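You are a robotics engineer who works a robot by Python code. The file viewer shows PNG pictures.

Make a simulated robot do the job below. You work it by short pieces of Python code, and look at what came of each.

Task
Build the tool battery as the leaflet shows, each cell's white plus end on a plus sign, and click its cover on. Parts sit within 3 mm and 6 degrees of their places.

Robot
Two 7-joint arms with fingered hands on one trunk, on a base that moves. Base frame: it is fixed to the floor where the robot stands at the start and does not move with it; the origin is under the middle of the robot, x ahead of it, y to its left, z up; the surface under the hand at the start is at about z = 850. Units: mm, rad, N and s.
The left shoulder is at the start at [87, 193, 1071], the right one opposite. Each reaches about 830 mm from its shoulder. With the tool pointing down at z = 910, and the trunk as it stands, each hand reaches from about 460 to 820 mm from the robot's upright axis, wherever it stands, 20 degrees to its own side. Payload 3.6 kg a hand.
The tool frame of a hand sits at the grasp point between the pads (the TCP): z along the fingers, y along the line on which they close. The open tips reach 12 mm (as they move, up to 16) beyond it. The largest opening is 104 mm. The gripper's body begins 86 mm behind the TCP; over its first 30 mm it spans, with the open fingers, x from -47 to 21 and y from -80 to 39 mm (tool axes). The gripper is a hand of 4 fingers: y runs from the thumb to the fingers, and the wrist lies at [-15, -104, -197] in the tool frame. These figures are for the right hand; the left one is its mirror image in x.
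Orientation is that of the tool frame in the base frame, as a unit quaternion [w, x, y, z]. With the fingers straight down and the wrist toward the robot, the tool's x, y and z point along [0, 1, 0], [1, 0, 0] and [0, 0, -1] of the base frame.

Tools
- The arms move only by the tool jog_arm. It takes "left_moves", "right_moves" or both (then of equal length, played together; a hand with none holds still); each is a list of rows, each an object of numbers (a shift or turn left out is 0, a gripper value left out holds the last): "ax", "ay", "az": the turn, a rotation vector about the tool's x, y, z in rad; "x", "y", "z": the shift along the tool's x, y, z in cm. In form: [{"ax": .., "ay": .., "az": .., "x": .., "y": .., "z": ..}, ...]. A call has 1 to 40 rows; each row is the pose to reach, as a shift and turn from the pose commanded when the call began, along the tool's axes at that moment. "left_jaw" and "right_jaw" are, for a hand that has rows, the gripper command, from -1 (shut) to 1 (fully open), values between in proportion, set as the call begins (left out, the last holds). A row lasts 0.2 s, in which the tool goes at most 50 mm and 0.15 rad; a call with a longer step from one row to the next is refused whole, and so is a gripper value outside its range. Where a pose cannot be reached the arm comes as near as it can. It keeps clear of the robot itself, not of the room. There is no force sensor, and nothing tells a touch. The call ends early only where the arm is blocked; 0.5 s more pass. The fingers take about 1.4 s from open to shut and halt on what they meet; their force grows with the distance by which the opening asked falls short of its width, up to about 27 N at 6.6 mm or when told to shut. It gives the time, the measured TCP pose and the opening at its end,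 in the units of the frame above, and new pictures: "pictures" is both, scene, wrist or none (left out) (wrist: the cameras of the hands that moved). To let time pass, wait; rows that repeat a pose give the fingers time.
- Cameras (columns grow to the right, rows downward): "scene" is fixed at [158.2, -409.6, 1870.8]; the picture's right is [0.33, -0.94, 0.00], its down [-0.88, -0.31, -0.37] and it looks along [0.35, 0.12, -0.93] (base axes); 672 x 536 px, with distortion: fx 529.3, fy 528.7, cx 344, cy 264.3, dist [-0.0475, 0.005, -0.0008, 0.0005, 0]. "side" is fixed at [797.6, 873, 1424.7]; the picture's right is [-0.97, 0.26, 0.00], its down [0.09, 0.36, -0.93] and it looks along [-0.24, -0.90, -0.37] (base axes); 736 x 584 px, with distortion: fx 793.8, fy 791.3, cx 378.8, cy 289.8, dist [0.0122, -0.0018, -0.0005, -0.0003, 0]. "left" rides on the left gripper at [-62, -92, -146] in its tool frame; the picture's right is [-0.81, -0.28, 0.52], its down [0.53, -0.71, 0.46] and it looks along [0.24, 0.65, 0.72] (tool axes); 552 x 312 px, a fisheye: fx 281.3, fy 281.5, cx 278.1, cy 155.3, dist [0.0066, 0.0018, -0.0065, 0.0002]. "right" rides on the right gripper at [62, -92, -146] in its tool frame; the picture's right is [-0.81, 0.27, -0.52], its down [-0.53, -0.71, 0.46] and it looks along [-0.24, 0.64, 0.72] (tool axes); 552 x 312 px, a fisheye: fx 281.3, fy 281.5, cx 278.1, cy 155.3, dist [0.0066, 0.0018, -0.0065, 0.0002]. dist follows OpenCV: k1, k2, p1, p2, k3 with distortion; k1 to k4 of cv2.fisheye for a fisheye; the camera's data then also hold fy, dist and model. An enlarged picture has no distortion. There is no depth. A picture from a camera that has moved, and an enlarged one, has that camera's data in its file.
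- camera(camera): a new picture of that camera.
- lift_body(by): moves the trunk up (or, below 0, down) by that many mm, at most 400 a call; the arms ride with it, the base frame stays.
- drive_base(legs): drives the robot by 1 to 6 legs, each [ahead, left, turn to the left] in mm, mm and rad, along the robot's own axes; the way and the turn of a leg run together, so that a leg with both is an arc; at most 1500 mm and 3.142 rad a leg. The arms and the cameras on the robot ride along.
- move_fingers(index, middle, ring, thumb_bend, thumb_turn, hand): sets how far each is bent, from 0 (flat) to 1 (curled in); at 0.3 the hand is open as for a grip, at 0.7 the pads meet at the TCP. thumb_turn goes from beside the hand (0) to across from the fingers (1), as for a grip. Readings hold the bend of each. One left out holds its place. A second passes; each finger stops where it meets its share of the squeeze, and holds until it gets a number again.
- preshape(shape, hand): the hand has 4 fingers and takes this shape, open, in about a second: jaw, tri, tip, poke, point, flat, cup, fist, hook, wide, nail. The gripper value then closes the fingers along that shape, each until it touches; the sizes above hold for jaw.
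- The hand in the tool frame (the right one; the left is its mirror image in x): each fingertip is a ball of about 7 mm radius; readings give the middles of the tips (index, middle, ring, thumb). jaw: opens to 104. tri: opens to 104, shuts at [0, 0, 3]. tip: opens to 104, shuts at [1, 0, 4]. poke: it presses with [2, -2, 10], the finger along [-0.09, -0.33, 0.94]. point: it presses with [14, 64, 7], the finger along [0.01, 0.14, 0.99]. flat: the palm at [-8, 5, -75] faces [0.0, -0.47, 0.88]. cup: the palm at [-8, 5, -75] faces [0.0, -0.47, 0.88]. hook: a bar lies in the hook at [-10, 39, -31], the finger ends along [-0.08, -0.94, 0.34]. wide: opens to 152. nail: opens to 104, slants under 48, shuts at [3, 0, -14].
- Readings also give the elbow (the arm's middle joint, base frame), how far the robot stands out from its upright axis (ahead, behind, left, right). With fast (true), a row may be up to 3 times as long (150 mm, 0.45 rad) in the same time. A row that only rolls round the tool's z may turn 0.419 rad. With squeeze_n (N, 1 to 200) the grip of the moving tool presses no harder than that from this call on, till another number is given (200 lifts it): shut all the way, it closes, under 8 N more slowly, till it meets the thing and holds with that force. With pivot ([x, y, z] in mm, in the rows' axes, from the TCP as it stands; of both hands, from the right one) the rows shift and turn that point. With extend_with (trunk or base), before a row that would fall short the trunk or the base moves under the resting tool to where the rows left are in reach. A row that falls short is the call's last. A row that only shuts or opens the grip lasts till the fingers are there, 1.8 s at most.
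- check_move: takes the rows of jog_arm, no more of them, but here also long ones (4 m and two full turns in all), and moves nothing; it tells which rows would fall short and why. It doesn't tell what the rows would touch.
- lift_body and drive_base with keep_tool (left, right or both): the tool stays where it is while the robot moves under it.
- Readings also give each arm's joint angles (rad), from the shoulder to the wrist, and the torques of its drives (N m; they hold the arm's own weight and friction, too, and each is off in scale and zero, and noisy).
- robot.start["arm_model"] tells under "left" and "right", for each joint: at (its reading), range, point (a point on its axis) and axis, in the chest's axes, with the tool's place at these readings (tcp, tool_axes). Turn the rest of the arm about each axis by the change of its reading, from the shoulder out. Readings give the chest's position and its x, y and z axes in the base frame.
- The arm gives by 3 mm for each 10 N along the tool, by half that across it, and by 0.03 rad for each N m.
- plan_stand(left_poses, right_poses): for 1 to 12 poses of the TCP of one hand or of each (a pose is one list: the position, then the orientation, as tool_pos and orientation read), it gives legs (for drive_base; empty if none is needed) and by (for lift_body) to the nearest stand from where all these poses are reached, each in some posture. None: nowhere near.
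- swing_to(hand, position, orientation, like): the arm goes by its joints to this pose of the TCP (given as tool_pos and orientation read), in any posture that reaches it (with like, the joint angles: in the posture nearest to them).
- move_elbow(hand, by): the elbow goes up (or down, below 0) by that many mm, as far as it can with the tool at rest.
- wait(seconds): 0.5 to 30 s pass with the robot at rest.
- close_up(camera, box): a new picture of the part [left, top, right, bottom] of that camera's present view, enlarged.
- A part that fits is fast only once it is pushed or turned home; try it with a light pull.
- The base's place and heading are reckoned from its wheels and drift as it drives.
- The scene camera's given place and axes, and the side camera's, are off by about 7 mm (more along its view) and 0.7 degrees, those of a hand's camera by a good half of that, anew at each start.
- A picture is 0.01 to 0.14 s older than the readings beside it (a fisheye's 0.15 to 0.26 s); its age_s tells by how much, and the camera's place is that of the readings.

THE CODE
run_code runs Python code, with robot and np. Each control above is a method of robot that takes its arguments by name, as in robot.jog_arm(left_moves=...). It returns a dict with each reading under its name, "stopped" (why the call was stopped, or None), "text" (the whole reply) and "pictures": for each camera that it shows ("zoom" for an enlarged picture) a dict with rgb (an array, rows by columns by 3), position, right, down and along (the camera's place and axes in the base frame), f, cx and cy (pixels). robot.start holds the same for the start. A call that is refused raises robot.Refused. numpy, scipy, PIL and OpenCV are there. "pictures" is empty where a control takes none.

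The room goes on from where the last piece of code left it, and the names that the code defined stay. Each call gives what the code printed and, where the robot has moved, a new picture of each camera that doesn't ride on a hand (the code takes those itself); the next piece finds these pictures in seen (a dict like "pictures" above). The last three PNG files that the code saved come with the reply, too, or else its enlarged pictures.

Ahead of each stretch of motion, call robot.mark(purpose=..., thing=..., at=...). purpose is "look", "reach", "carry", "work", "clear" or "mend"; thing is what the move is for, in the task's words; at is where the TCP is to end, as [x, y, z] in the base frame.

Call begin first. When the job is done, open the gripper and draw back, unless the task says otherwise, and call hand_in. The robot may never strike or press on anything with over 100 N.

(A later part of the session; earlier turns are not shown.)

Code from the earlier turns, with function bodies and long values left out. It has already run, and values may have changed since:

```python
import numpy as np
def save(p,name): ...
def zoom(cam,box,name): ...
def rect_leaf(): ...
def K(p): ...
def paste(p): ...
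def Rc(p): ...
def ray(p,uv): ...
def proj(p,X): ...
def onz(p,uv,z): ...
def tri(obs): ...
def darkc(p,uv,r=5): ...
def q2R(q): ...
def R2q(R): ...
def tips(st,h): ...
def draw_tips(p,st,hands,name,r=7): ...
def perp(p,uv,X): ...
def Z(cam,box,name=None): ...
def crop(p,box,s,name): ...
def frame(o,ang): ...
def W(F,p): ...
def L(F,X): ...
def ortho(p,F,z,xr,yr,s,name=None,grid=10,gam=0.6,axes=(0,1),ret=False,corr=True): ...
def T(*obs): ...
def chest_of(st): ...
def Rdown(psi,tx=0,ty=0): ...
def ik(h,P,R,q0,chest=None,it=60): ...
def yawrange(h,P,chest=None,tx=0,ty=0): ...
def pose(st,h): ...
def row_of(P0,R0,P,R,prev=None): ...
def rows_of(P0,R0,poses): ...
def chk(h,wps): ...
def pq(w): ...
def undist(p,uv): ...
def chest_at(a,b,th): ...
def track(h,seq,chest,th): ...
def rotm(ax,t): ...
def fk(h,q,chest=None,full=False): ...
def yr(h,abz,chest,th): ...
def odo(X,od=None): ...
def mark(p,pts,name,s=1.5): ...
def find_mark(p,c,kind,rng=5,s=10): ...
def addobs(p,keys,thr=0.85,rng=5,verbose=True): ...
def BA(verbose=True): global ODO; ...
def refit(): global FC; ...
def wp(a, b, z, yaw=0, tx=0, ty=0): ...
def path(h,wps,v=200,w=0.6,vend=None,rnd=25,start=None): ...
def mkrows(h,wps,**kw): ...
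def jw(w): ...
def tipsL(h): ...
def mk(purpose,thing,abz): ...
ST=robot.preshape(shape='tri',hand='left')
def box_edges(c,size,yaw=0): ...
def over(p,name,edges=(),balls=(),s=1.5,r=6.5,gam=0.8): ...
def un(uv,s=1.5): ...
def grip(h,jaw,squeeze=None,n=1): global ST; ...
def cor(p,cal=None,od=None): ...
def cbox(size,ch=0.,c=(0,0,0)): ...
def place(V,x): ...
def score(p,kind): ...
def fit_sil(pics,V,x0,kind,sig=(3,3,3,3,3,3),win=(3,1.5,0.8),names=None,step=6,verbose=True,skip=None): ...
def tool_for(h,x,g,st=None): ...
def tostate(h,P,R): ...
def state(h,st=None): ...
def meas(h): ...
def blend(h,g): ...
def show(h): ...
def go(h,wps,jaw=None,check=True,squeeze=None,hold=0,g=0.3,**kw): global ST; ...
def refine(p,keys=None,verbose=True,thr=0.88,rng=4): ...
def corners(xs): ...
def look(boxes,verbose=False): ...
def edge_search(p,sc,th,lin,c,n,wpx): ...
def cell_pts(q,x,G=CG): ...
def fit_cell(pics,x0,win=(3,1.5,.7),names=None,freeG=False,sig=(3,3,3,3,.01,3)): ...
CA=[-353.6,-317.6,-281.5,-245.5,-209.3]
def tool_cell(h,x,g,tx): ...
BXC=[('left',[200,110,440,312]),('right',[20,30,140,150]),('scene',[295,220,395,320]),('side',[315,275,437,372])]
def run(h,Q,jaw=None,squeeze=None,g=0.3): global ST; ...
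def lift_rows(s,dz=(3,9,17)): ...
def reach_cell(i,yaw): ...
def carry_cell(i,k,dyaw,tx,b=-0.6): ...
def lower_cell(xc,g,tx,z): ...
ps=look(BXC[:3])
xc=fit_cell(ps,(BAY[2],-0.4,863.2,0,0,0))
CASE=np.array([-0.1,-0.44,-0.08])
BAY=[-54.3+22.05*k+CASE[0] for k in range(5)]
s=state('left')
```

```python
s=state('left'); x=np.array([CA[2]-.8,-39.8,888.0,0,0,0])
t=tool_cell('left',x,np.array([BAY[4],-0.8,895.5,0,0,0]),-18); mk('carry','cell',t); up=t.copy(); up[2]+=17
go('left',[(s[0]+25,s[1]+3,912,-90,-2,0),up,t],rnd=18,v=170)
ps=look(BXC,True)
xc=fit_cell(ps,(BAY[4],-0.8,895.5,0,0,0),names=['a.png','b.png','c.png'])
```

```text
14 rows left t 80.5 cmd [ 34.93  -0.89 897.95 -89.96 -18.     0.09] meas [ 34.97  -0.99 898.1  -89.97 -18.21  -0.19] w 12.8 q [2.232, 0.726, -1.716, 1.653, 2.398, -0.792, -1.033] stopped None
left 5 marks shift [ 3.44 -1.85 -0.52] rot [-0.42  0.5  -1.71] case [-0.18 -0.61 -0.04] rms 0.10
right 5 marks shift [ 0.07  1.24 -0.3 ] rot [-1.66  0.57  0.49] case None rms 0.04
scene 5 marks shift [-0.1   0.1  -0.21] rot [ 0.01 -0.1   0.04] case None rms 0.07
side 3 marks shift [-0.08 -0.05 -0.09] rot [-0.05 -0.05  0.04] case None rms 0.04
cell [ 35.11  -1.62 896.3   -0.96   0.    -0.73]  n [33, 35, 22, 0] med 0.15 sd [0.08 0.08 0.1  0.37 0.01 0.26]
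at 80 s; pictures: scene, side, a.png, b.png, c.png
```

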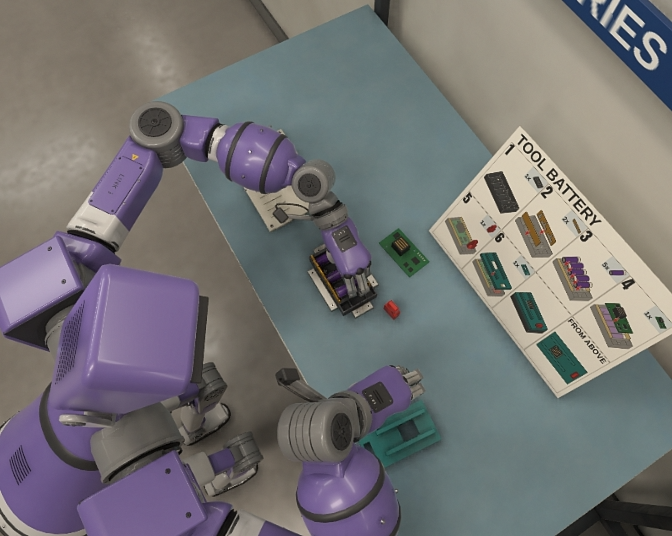

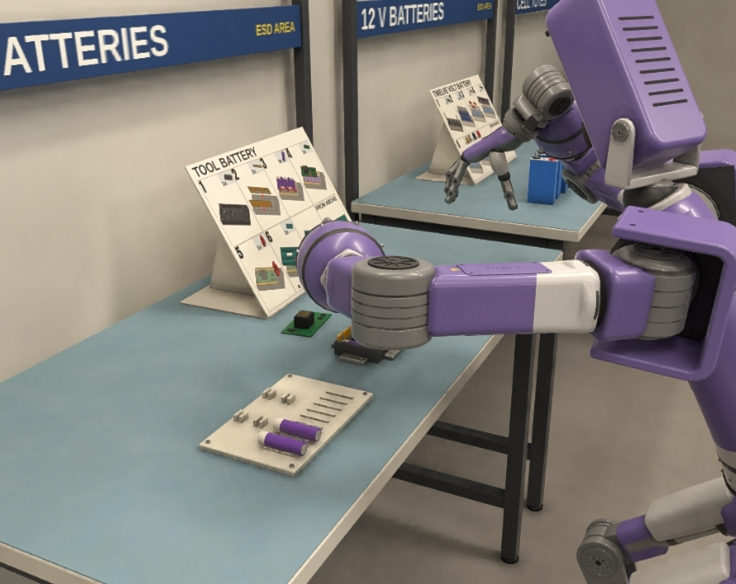

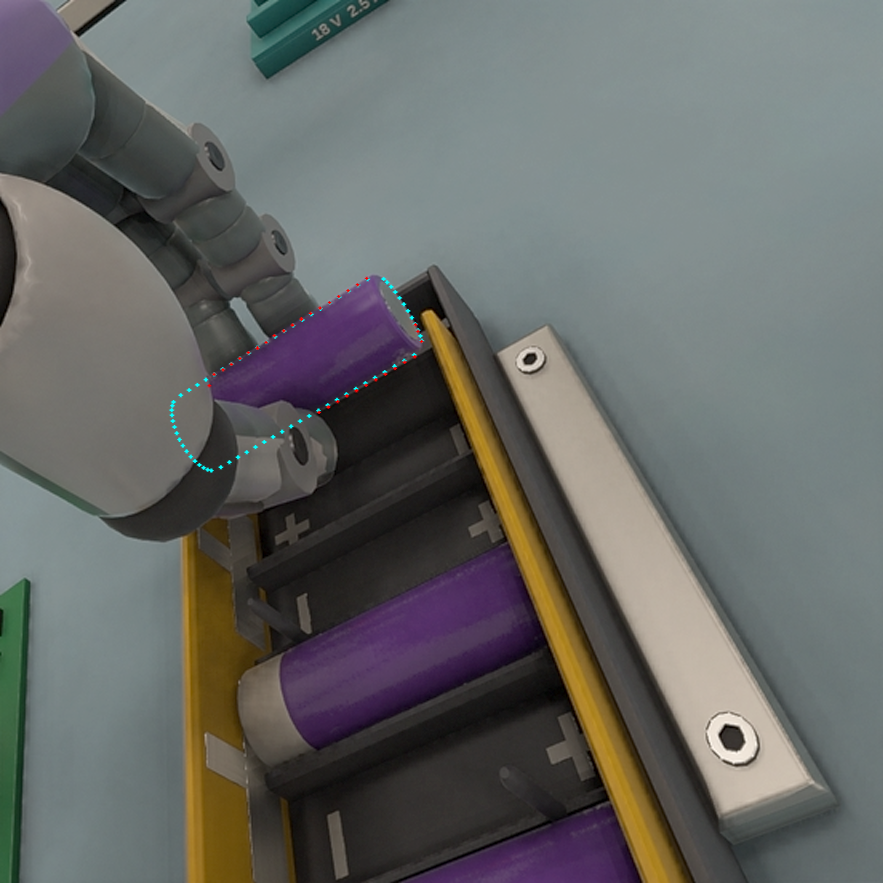

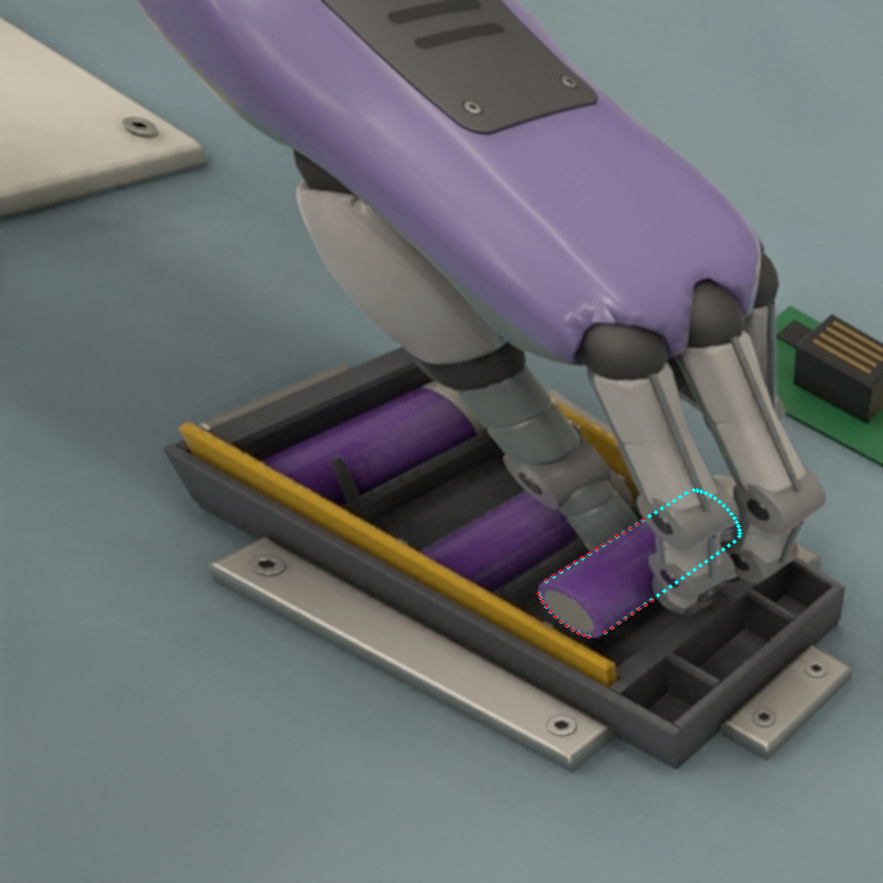

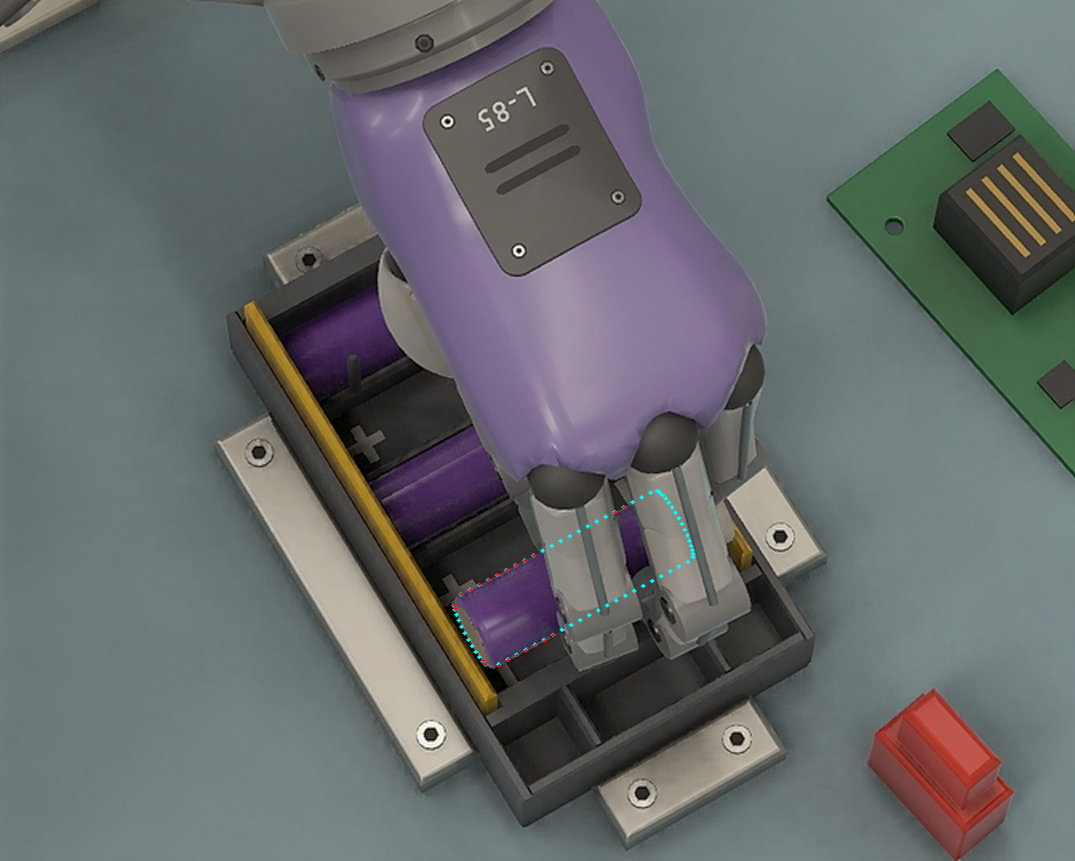

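```python
lower_cell(xc,(BAY[4]-.3,-1.2,0),-18,880)
ps=look(BXC[:3])
xc=fit_cell(ps,(BAY[4],-0.6,879.5,0,0,0),names=['a.png','b.png']); print(ST['left_fingertips'],[p.get('case') for p in ps]); print(tipsL('left'))
```

```text
7 rows left t 82.0 cmd [ 33.33  -0.53 881.71 -89.71 -18.01   1.03] meas [ 33.74  -0.46 880.9  -89.62 -17.81   0.84] w 13.4 q [2.227, 0.733, -1.749, 1.67, 2.388, -0.74, -1.051] stopped None
cell [ 34.04   1.14 880.95  -0.49   0.    -0.25]  n [38, 23, 25] med 0.29 sd [0.11 0.13 0.13 0.42 0.01 0.37]
[[-9.4, 13.0, 4.1], [9.2, 12.7, 4.6], [24.4, -4.0, -66.0], [0.6, -16.1, 2.7]] [None, None, None]
[[ 47.47  -9.71 880.84]
 [ 47.13   8.89 880.53]
 [  9.48  22.8  942.85]
 [ 19.23   0.08 873.41]]
at 82 s; pictures: scene, side, a.png, b.png
```

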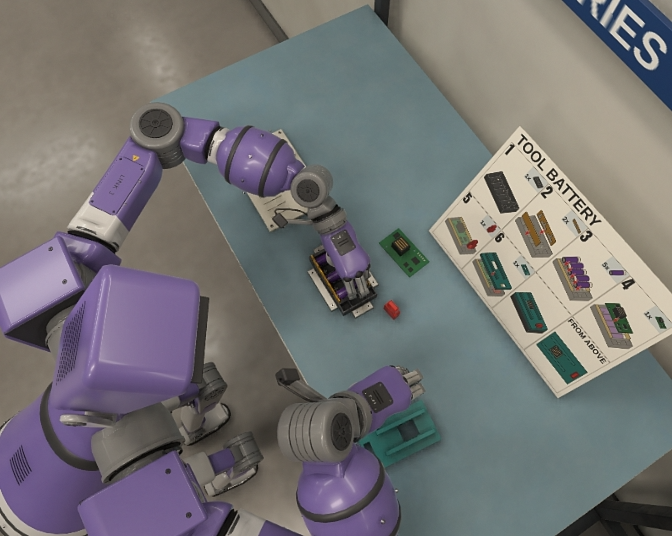

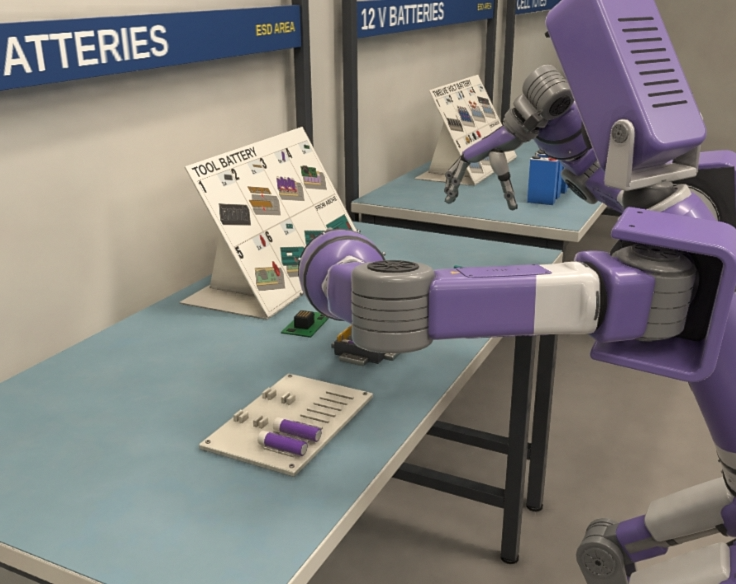

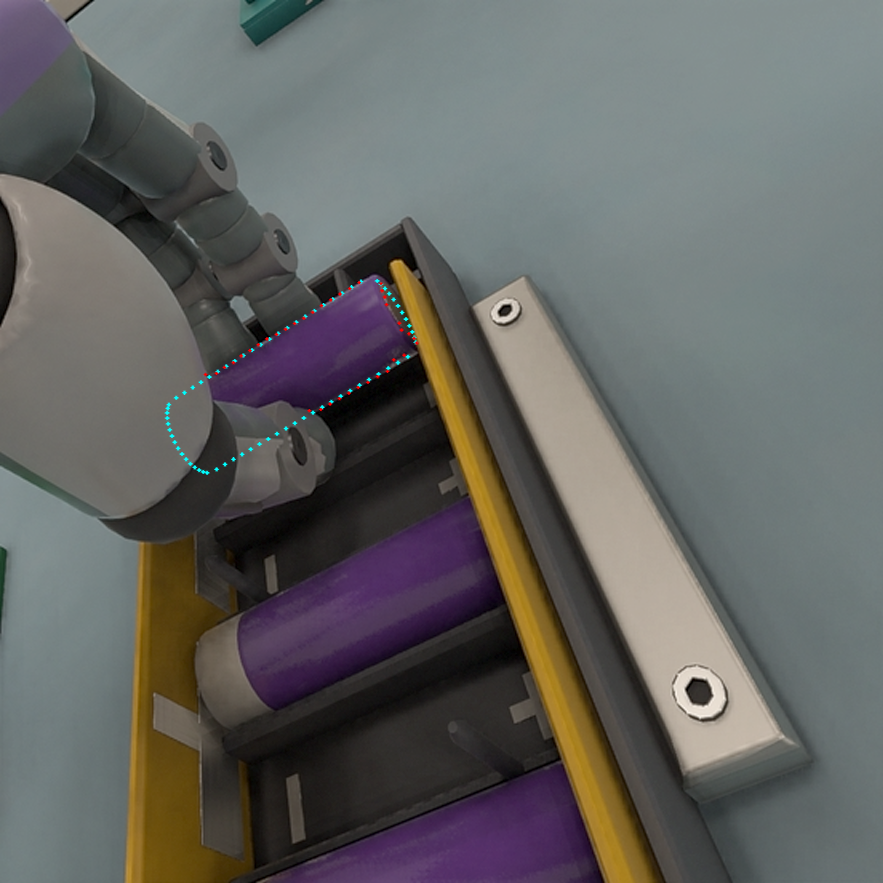

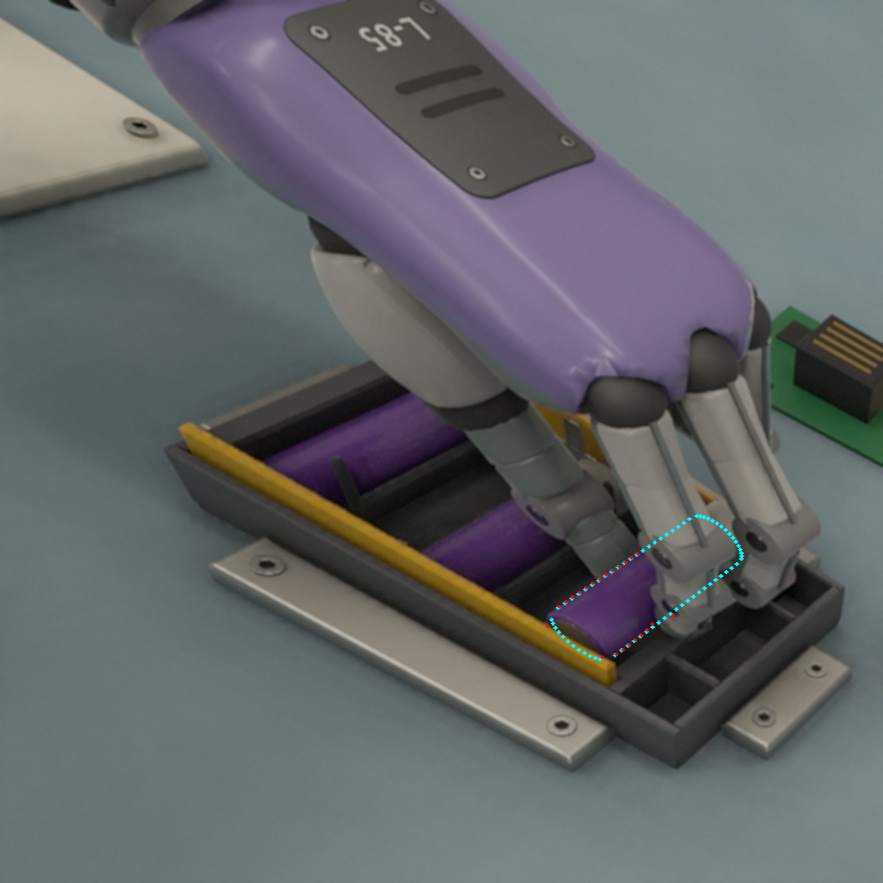

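```python
mk('clear','cell',state('left'))
grip('left',jw(24))
ps=look(BXC[:3]); xc=fit_cell(ps,(BAY[4],-0.4,863.2,0,0,0)); save(ps[0],'c.png')
if abs(xc[2]-863.1)<1.2:
    reach_cell(1,-90)
    grip('left',-1,6); print(tipsL('left'))
    l7=Z('left',[200,110,440,312],'a.png'); s=look([('scene',[295,225,395,325])],True)[0]; save(s,'b.png')
```

```text
left t 83.4 cmd [ 33.39  -0.52 881.59 -89.69 -17.98   1.  ] meas [ 33.53  -0.38 880.9  -89.53 -17.89   0.97] w 23.0 q [2.227, 0.733, -1.749, 1.67, 2.386, -0.74, -1.051] stopped None
[[-9.2, 19.2, 4.2], [9.0, 18.7, 4.2], [25.1, -5.8, -56.0], [0.5, -19.3, 3.0]]
cell [ 33.82   2.09 862.97   0.23   0.    -0.55]  n [18, 16, 20] med 0.05 sd [0.06 0.17 0.08 0.33 0.01 0.24]
17 rows left t 87.3 cmd [-316.6  -39.8  870.   -90.     0.     0. ] meas [-316.75  -39.94  870.9   -89.85    0.15    0.07] w 23.4 q [2.332, 1.255, -1.803, 1.419, 2.276, -1.426, -1.492] stopped None
left t 88.2 cmd [-316.65  -39.84  870.27  -89.95    0.04    0.02] meas [-317.15  -39.62  871.2   -89.85    0.04    0.11] w 14.5 q [2.332, 1.253, -1.801, 1.415, 2.278, -1.428, -1.494] stopped None
[[-9.2, 15.8, 3.5], [7.7, 14.7, 4.2], [24.4, -6.6, -56.0], [0.2, -14.4, 3.4]]
[[-301.33  -48.77  867.67]
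 [-302.48  -31.87  867.  ]
 [-323.78  -15.34  927.25]
 [-331.56  -39.45  867.81]]
scene 10 marks shift [-0.1   0.1  -0.33] rot [ 0.01 -0.18  0.02] case [-0.   -0.37 -0.01] rms 0.05
at 88 s; pictures: scene, side, c.png, a.png, b.png
```

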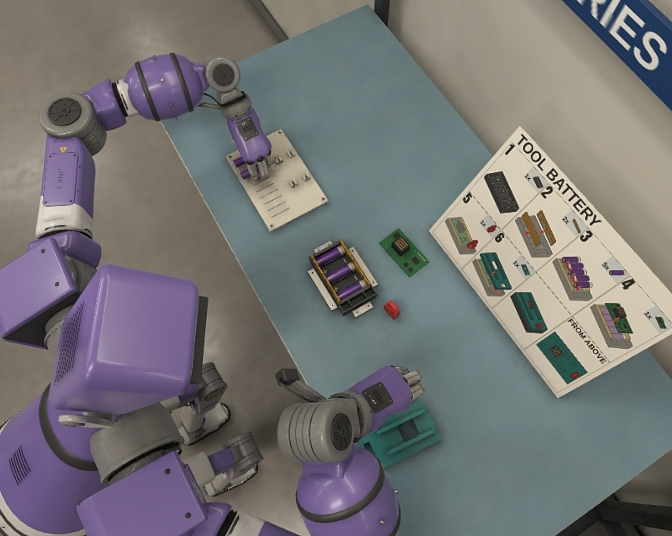

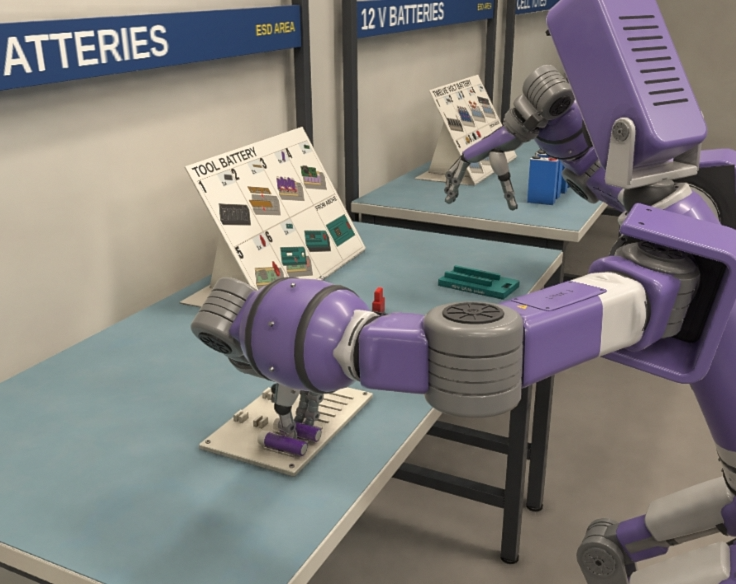

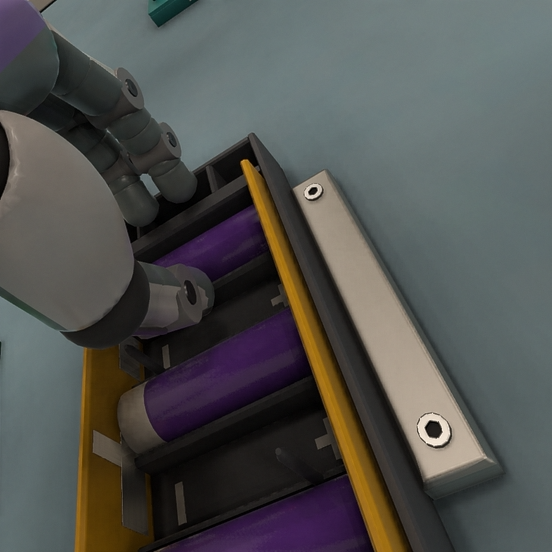

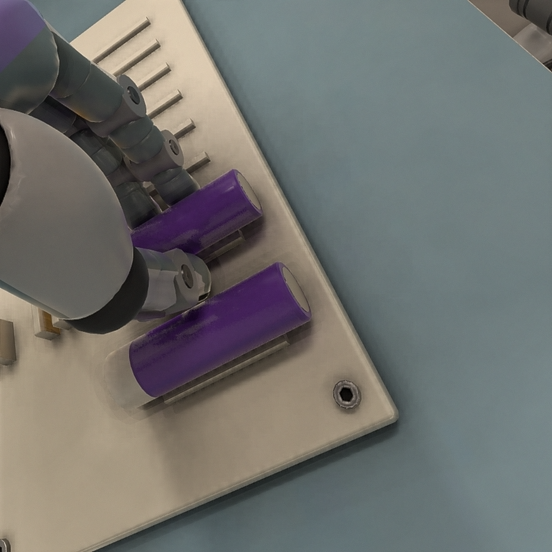

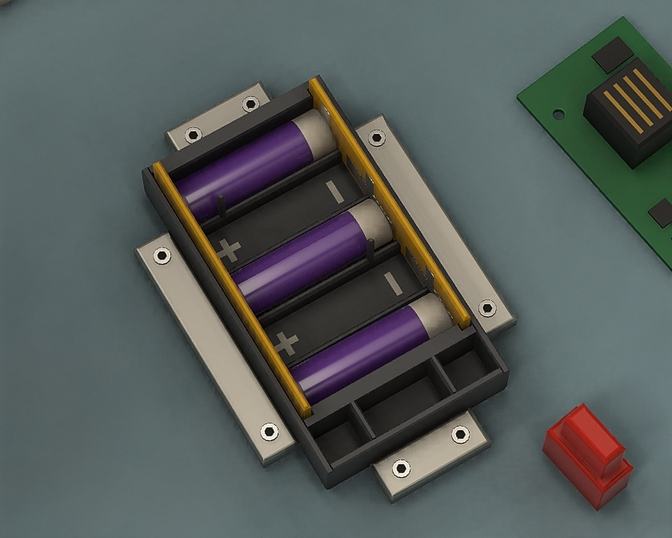

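```python
CASE=np.array([0,-0.38,-0.02]); BAY=[-54.3+22.05*k+CASE[0] for k in range(5)]
mk('carry','cell',(BAY[3],0,898))
s=state('left')
run('left',lift_rows(s,(2,6,13,20)),g=.1); print(ST['left_fingertips'])
l7=Z('left',[200,110,440,312],'a.png'); refine(l7); sd7=Z('side',[230,375,352,472],'b.png'); refine(sd7,thr=.78)
xc=fit_cell([l7,sd7],(CA[1],-39.8,888,0,0,0))
```

```text
4 rows left t 89.4 cmd [-316.65  -39.84  890.27  -89.95    0.04    0.02] meas [-317.24  -39.83  889.5   -89.85    0.15    0.07] w 13.8 q [2.36, 1.257, -1.775, 1.422, 2.272, -1.47, -1.457] stopped None
[[-8.8, 13.8, 3.8], [8.4, 13.8, 3.4], [25.7, -4.8, -67.0], [0.2, -14.4, 3.4]]
no marks left
side 1 marks shift [ 0.03 -0.07 -0.02] rot [-0. -0.  0.] case None rms 0.00
cell [-317.62  -41.72  887.54    1.19    0.     -1.57]  n [30, 41] med 0.10 sd [0.23 0.17 0.25 0.77 0.01 0.69]
at 89 s; pictures: scene, side, a.png, b.png
```

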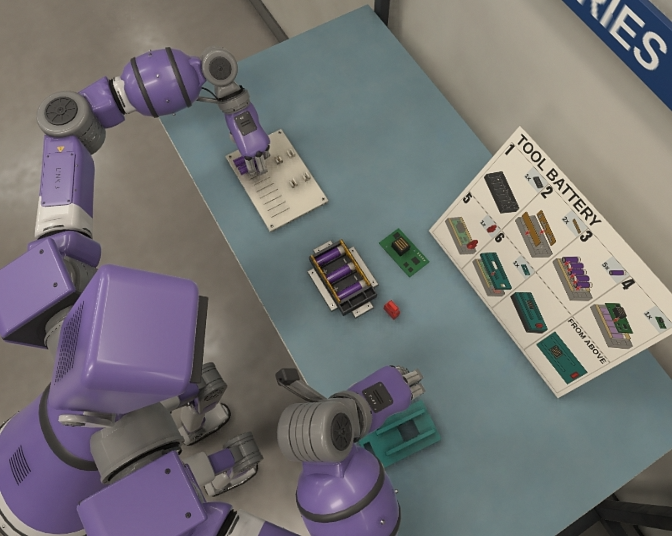

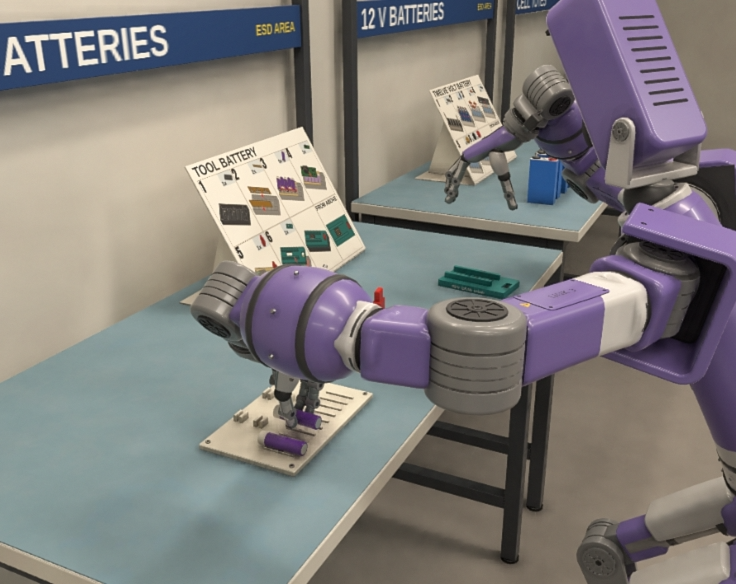

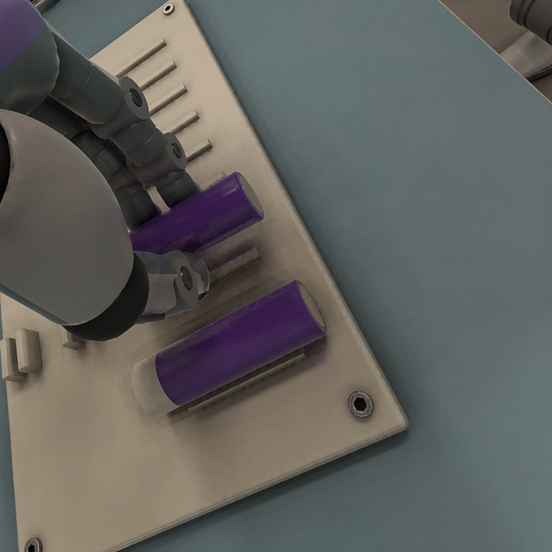

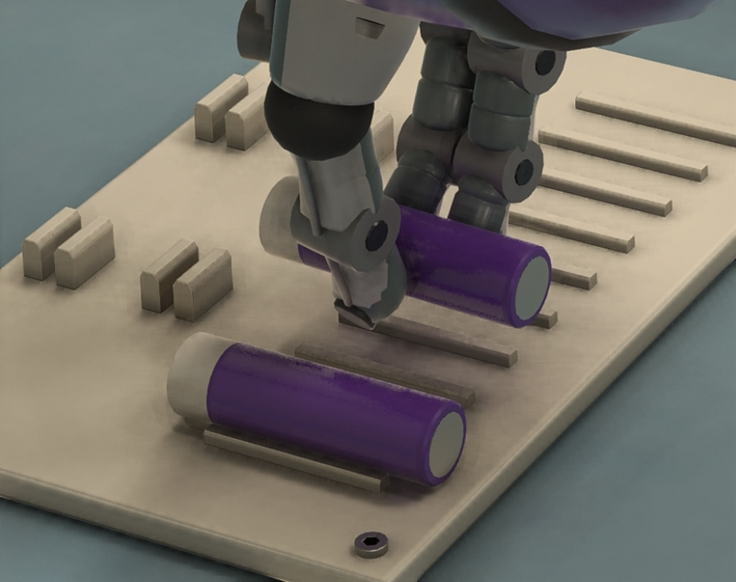

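```python
s=state('left'); x=np.array([CA[1],-40.3,887.6,0,0,0])
t=tool_cell('left',x,np.array([BAY[3]+.2,-0.8,895.5,0,0,180]),0); mk('carry','cell',t); up=t.copy(); up[2]+=15; print(t)
go('left',[(s[0]+20,s[1]+3,910,-80,0,0),up,t],rnd=18,v=150,w=.68)
ps=look(BXC,True)
xc=fit_cell(ps,(BAY[3],-0.8,895.5,0,0,180),names=['a.png','b.png',None,'c.png'])
```

```text
[ 11.16  -1.26 898.09  90.06   0.     0.03]
27 rows left t 95.3 cmd [ 11.16  -1.26 898.09  90.06   0.     0.03] meas [ 12.43  -1.61 897.2   90.15   0.04   0.11] w 14.3 q [2.525, 0.044, -1.979, 1.412, 1.787, -1.876, 2.787] stopped None
left 5 marks shift [-3.31  0.05 -1.15] rot [0.45 0.9  0.51] case None rms 0.03
right 5 marks shift [-0.12  1.67  0.61] rot [-0.41  0.28 -0.12] case None rms 0.06
scene 1 marks shift [-0.09 -0.    0.02] rot [0. 0. 0.] case None rms 0.00
side 4 marks shift [-0.09 -0.07 -0.03] rot [-0.07 -0.09 -0.03] case None rms 0.05
cell [ 12.12  -1.92 895.81  -0.58   0.   179.51]  n [32, 43, 36, 40] med 0.16 sd [0.06 0.06 0.08 0.21 0.01 0.15]
at 95 s; pictures: scene, side, a.png, b.png, c.png
```

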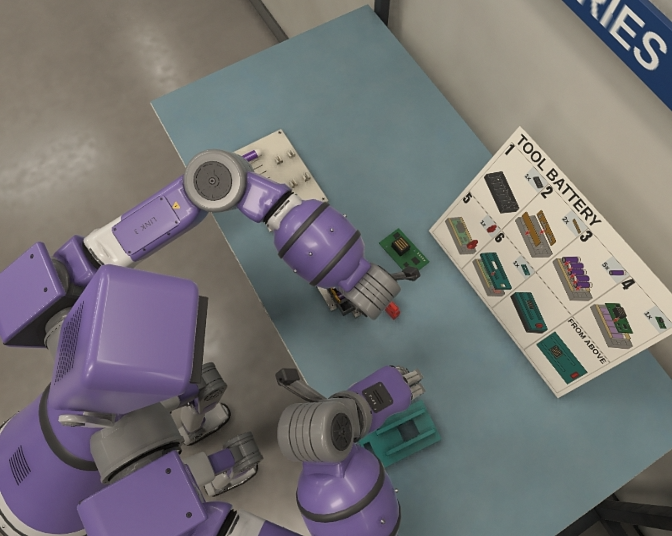

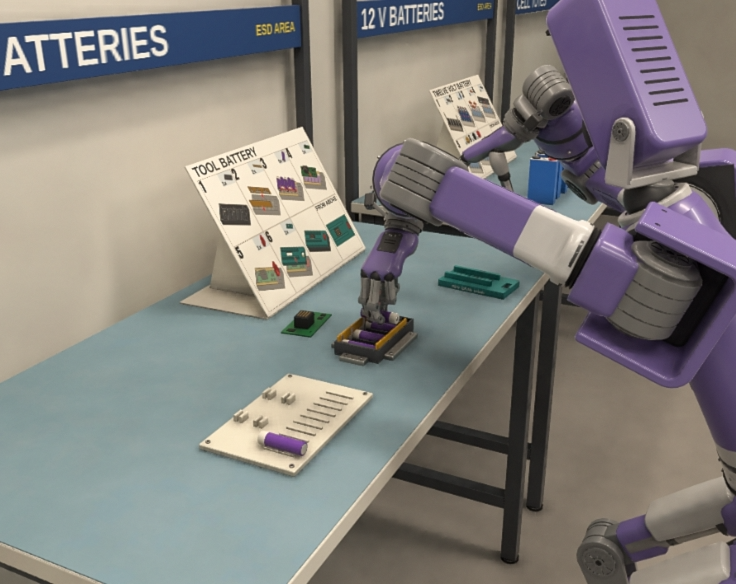

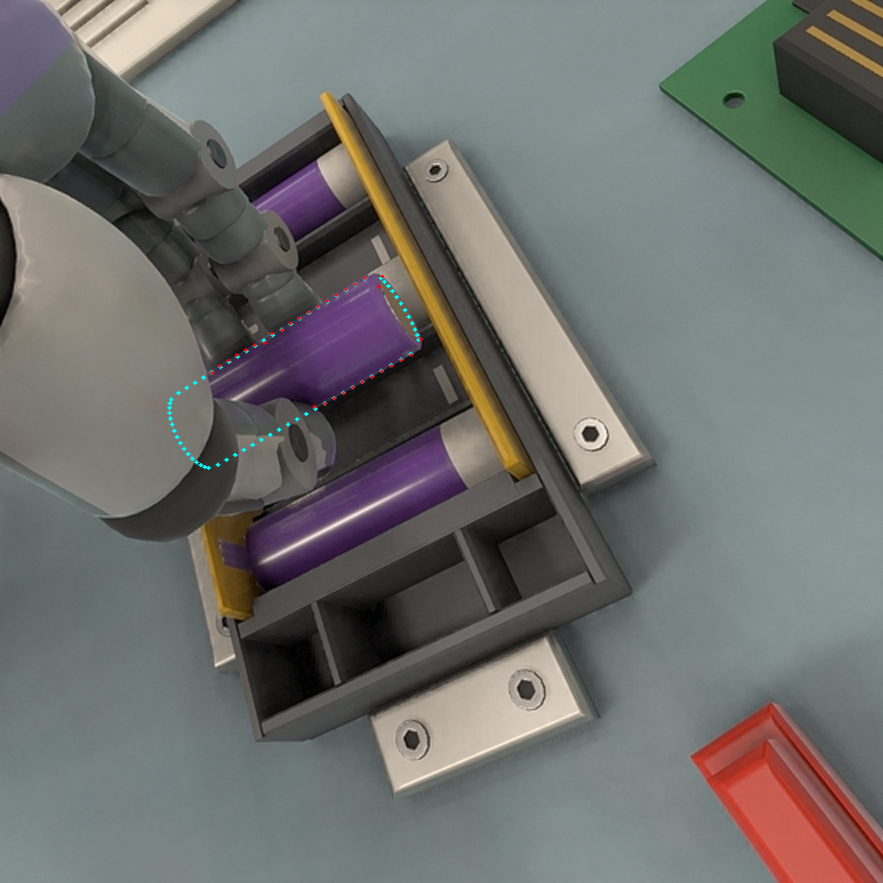

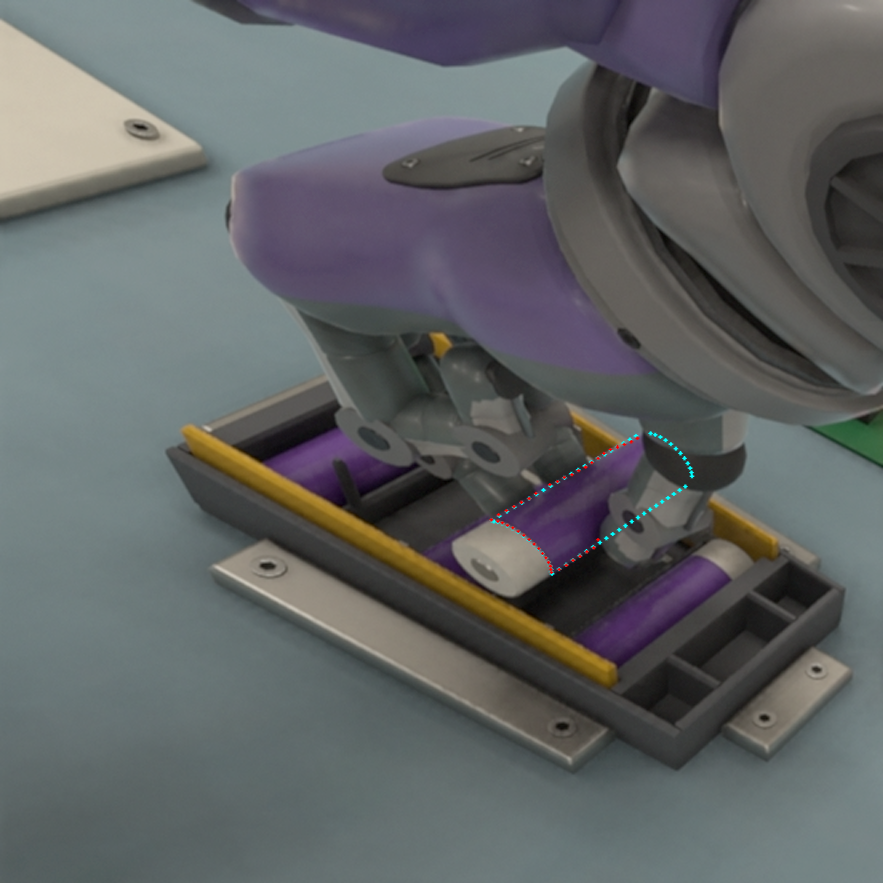

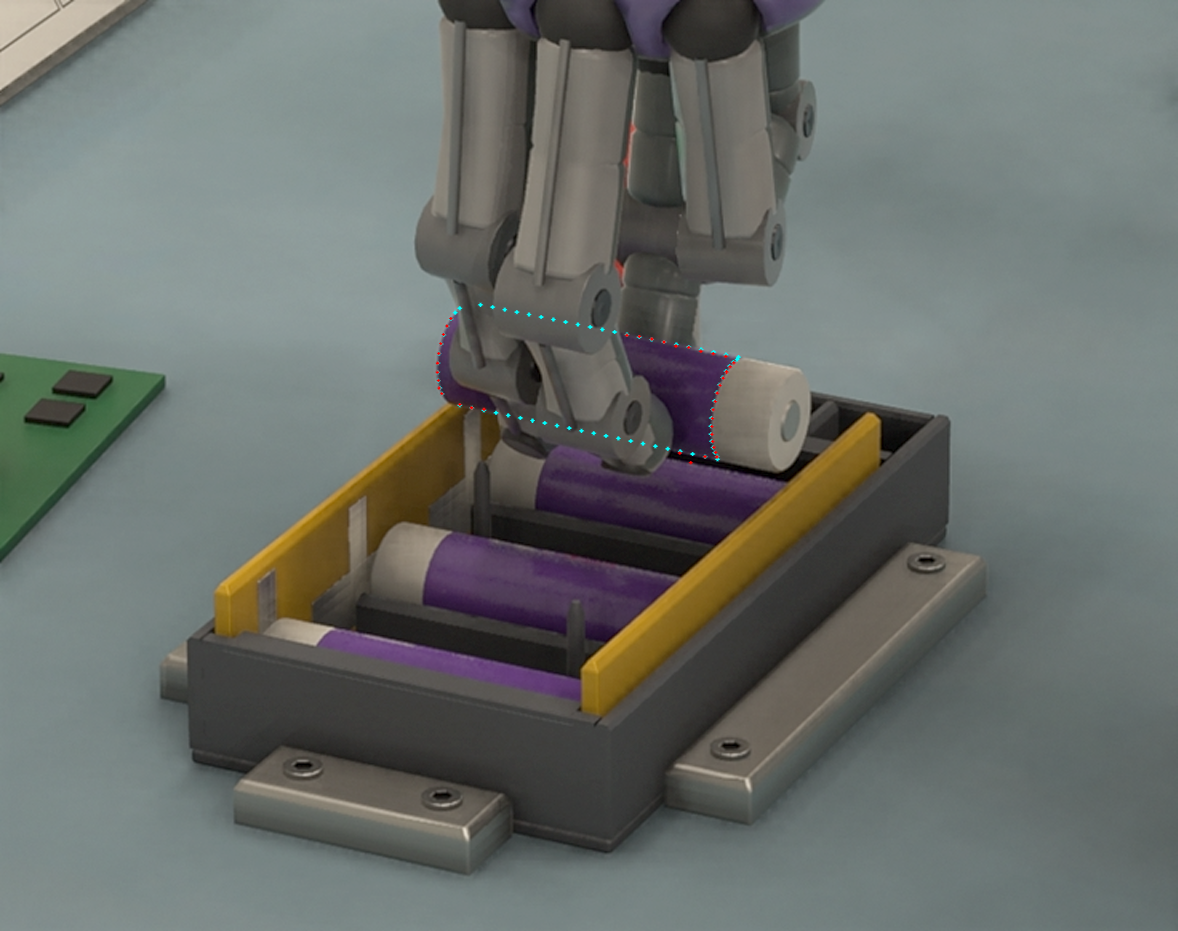

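```python
lower_cell(xc,(BAY[3]+.3,-0.6,180),0,881.8)
ps=look(BXC)
xc=fit_cell([ps[0],ps[1],ps[3]],(BAY[3],-0.6,881.8,0,0,180),names=['a.png','b.png','c.png']); print(ST['left_fingertips'],[p.get('case') for p in ps]); print(tipsL('left'))
```

```text
6 rows left t 96.7 cmd [ 11.57  -0.03 883.81  90.57  -0.01   0.63] meas [  9.73   0.95 883.1   90.66  -0.1    0.4 ] w 14.3 q [2.496, 0.038, -1.991, 1.398, 1.773, -1.866, 2.791] stopped None
cell [ 10.53  -0.33 881.78  -0.88   0.   179.33]  n [28, 42, 41] med 0.13 sd [0.07 0.07 0.08 0.25 0.01 0.18]
[[-8.8, 13.8, 3.8], [9.6, 13.4, 3.4], [24.4, -4.2, -66.0], [0.2, -14.4, 3.4]] [None, None, None, None]
[[ -4.18   9.56 879.26]
 [ -3.56  -8.83 879.79]
 [ 14.32 -22.94 949.26]
 [ 24.13   0.89 879.68]]
at 97 s; pictures: scene, side, a.png, b.png, c.png
```

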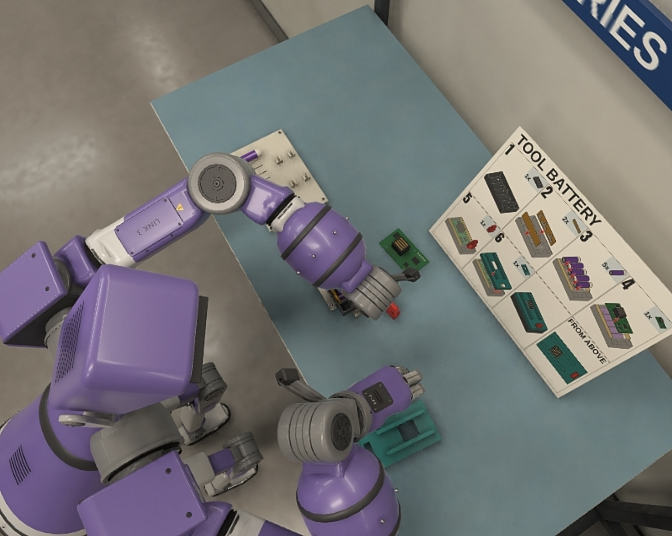

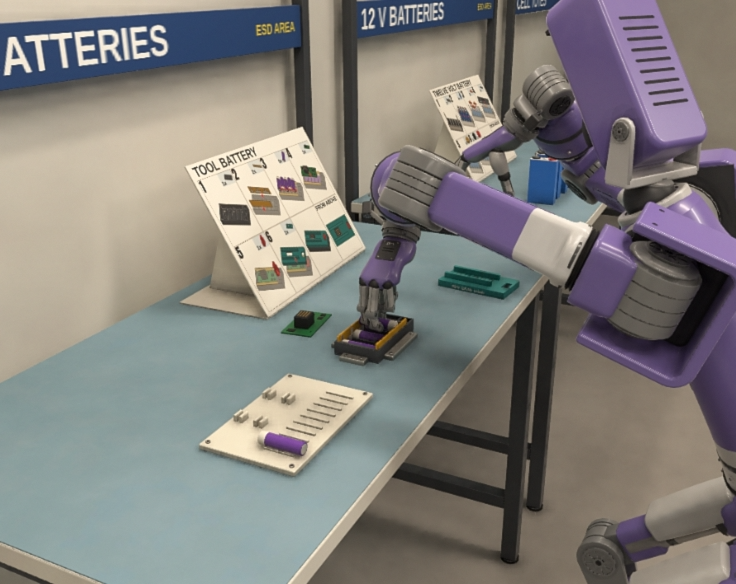

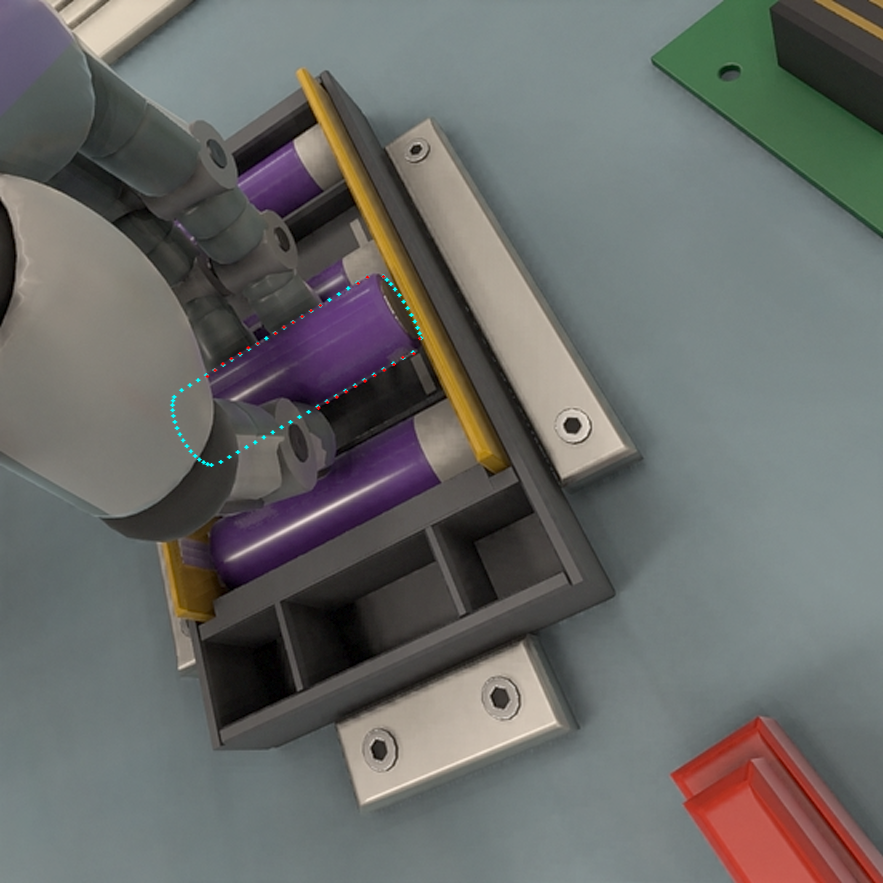

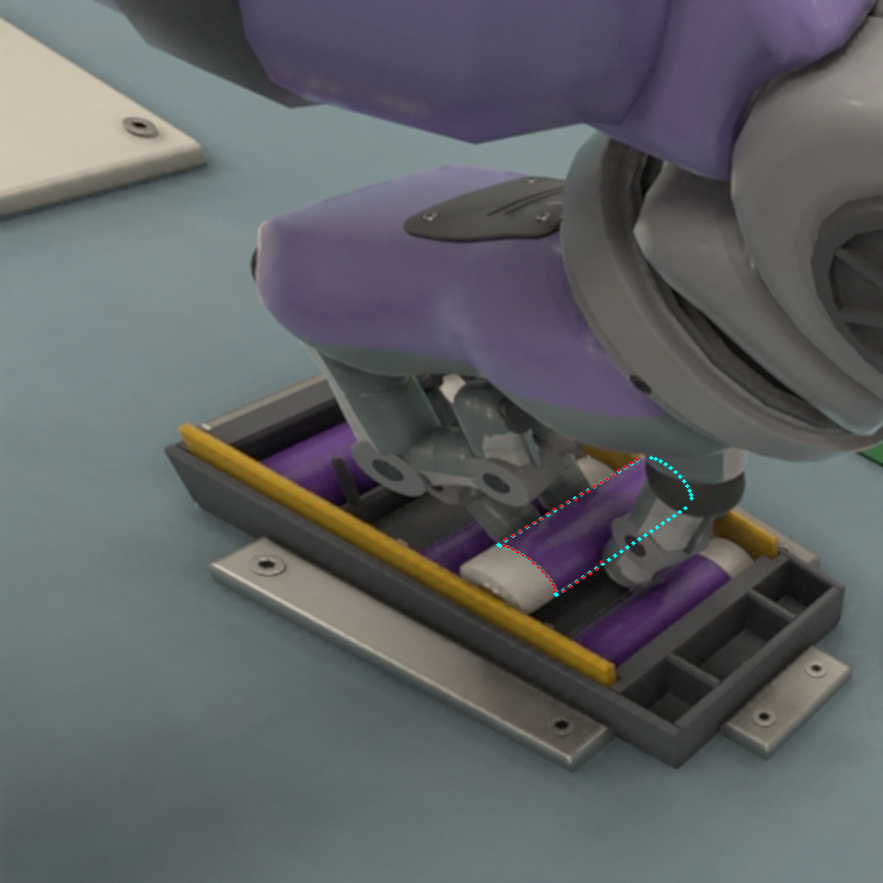

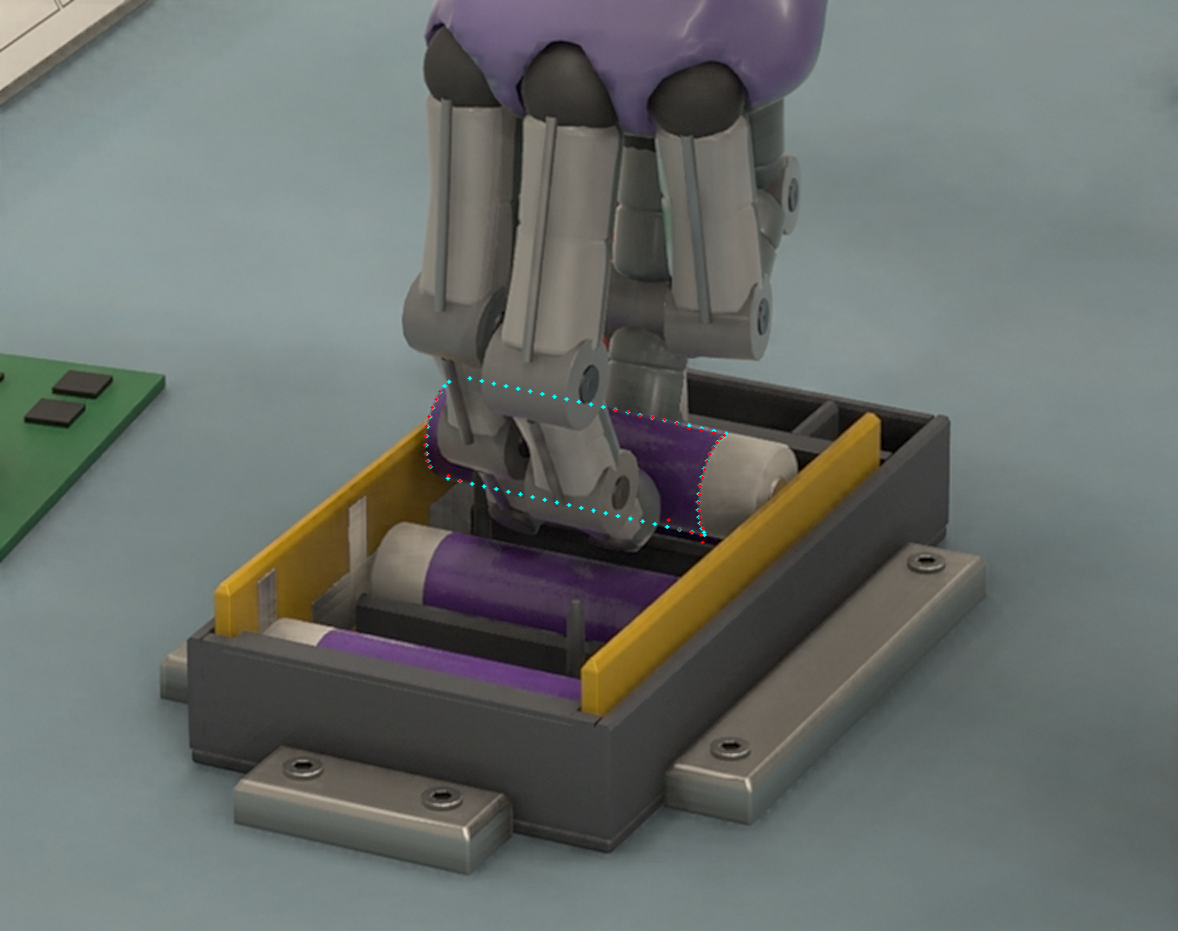

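```python
mk('clear','cell',state('left'))
s=state('left'); s[0]+=1.0
run('left',[s],jaw=jw(24),g=.1)
ps=look(BXC); xc=fit_cell([ps[0],ps[1],ps[3]],(BAY[3],-0.4,863.2,0,0,180),names=['a.png',None,'c.png']); print(ST['left_fingertips'])
```

```text
1 rows left t 98.0 cmd [ 12.29   0.11 883.71  90.59  -0.02   0.59] meas [ 10.2   -1.15 885.    90.66  -0.1    0.4 ] w 22.5 q [2.496, 0.037, -1.991, 1.396, 1.775, -1.868, 2.793] stopped None
cell [ 11.72   0.2  862.06  -0.33   0.   180.18]  n [32, 43, 20] med 0.09 sd [0.08 0.12 0.14 0.3  0.01 0.21]
[[-8.5, 18.3, 4.0], [8.2, 18.9, 4.2], [24.8, -7.2, -56.4], [-0.3, -20.0, 3.4]]
at 98 s; pictures: scene, side, a.png, c.png
```

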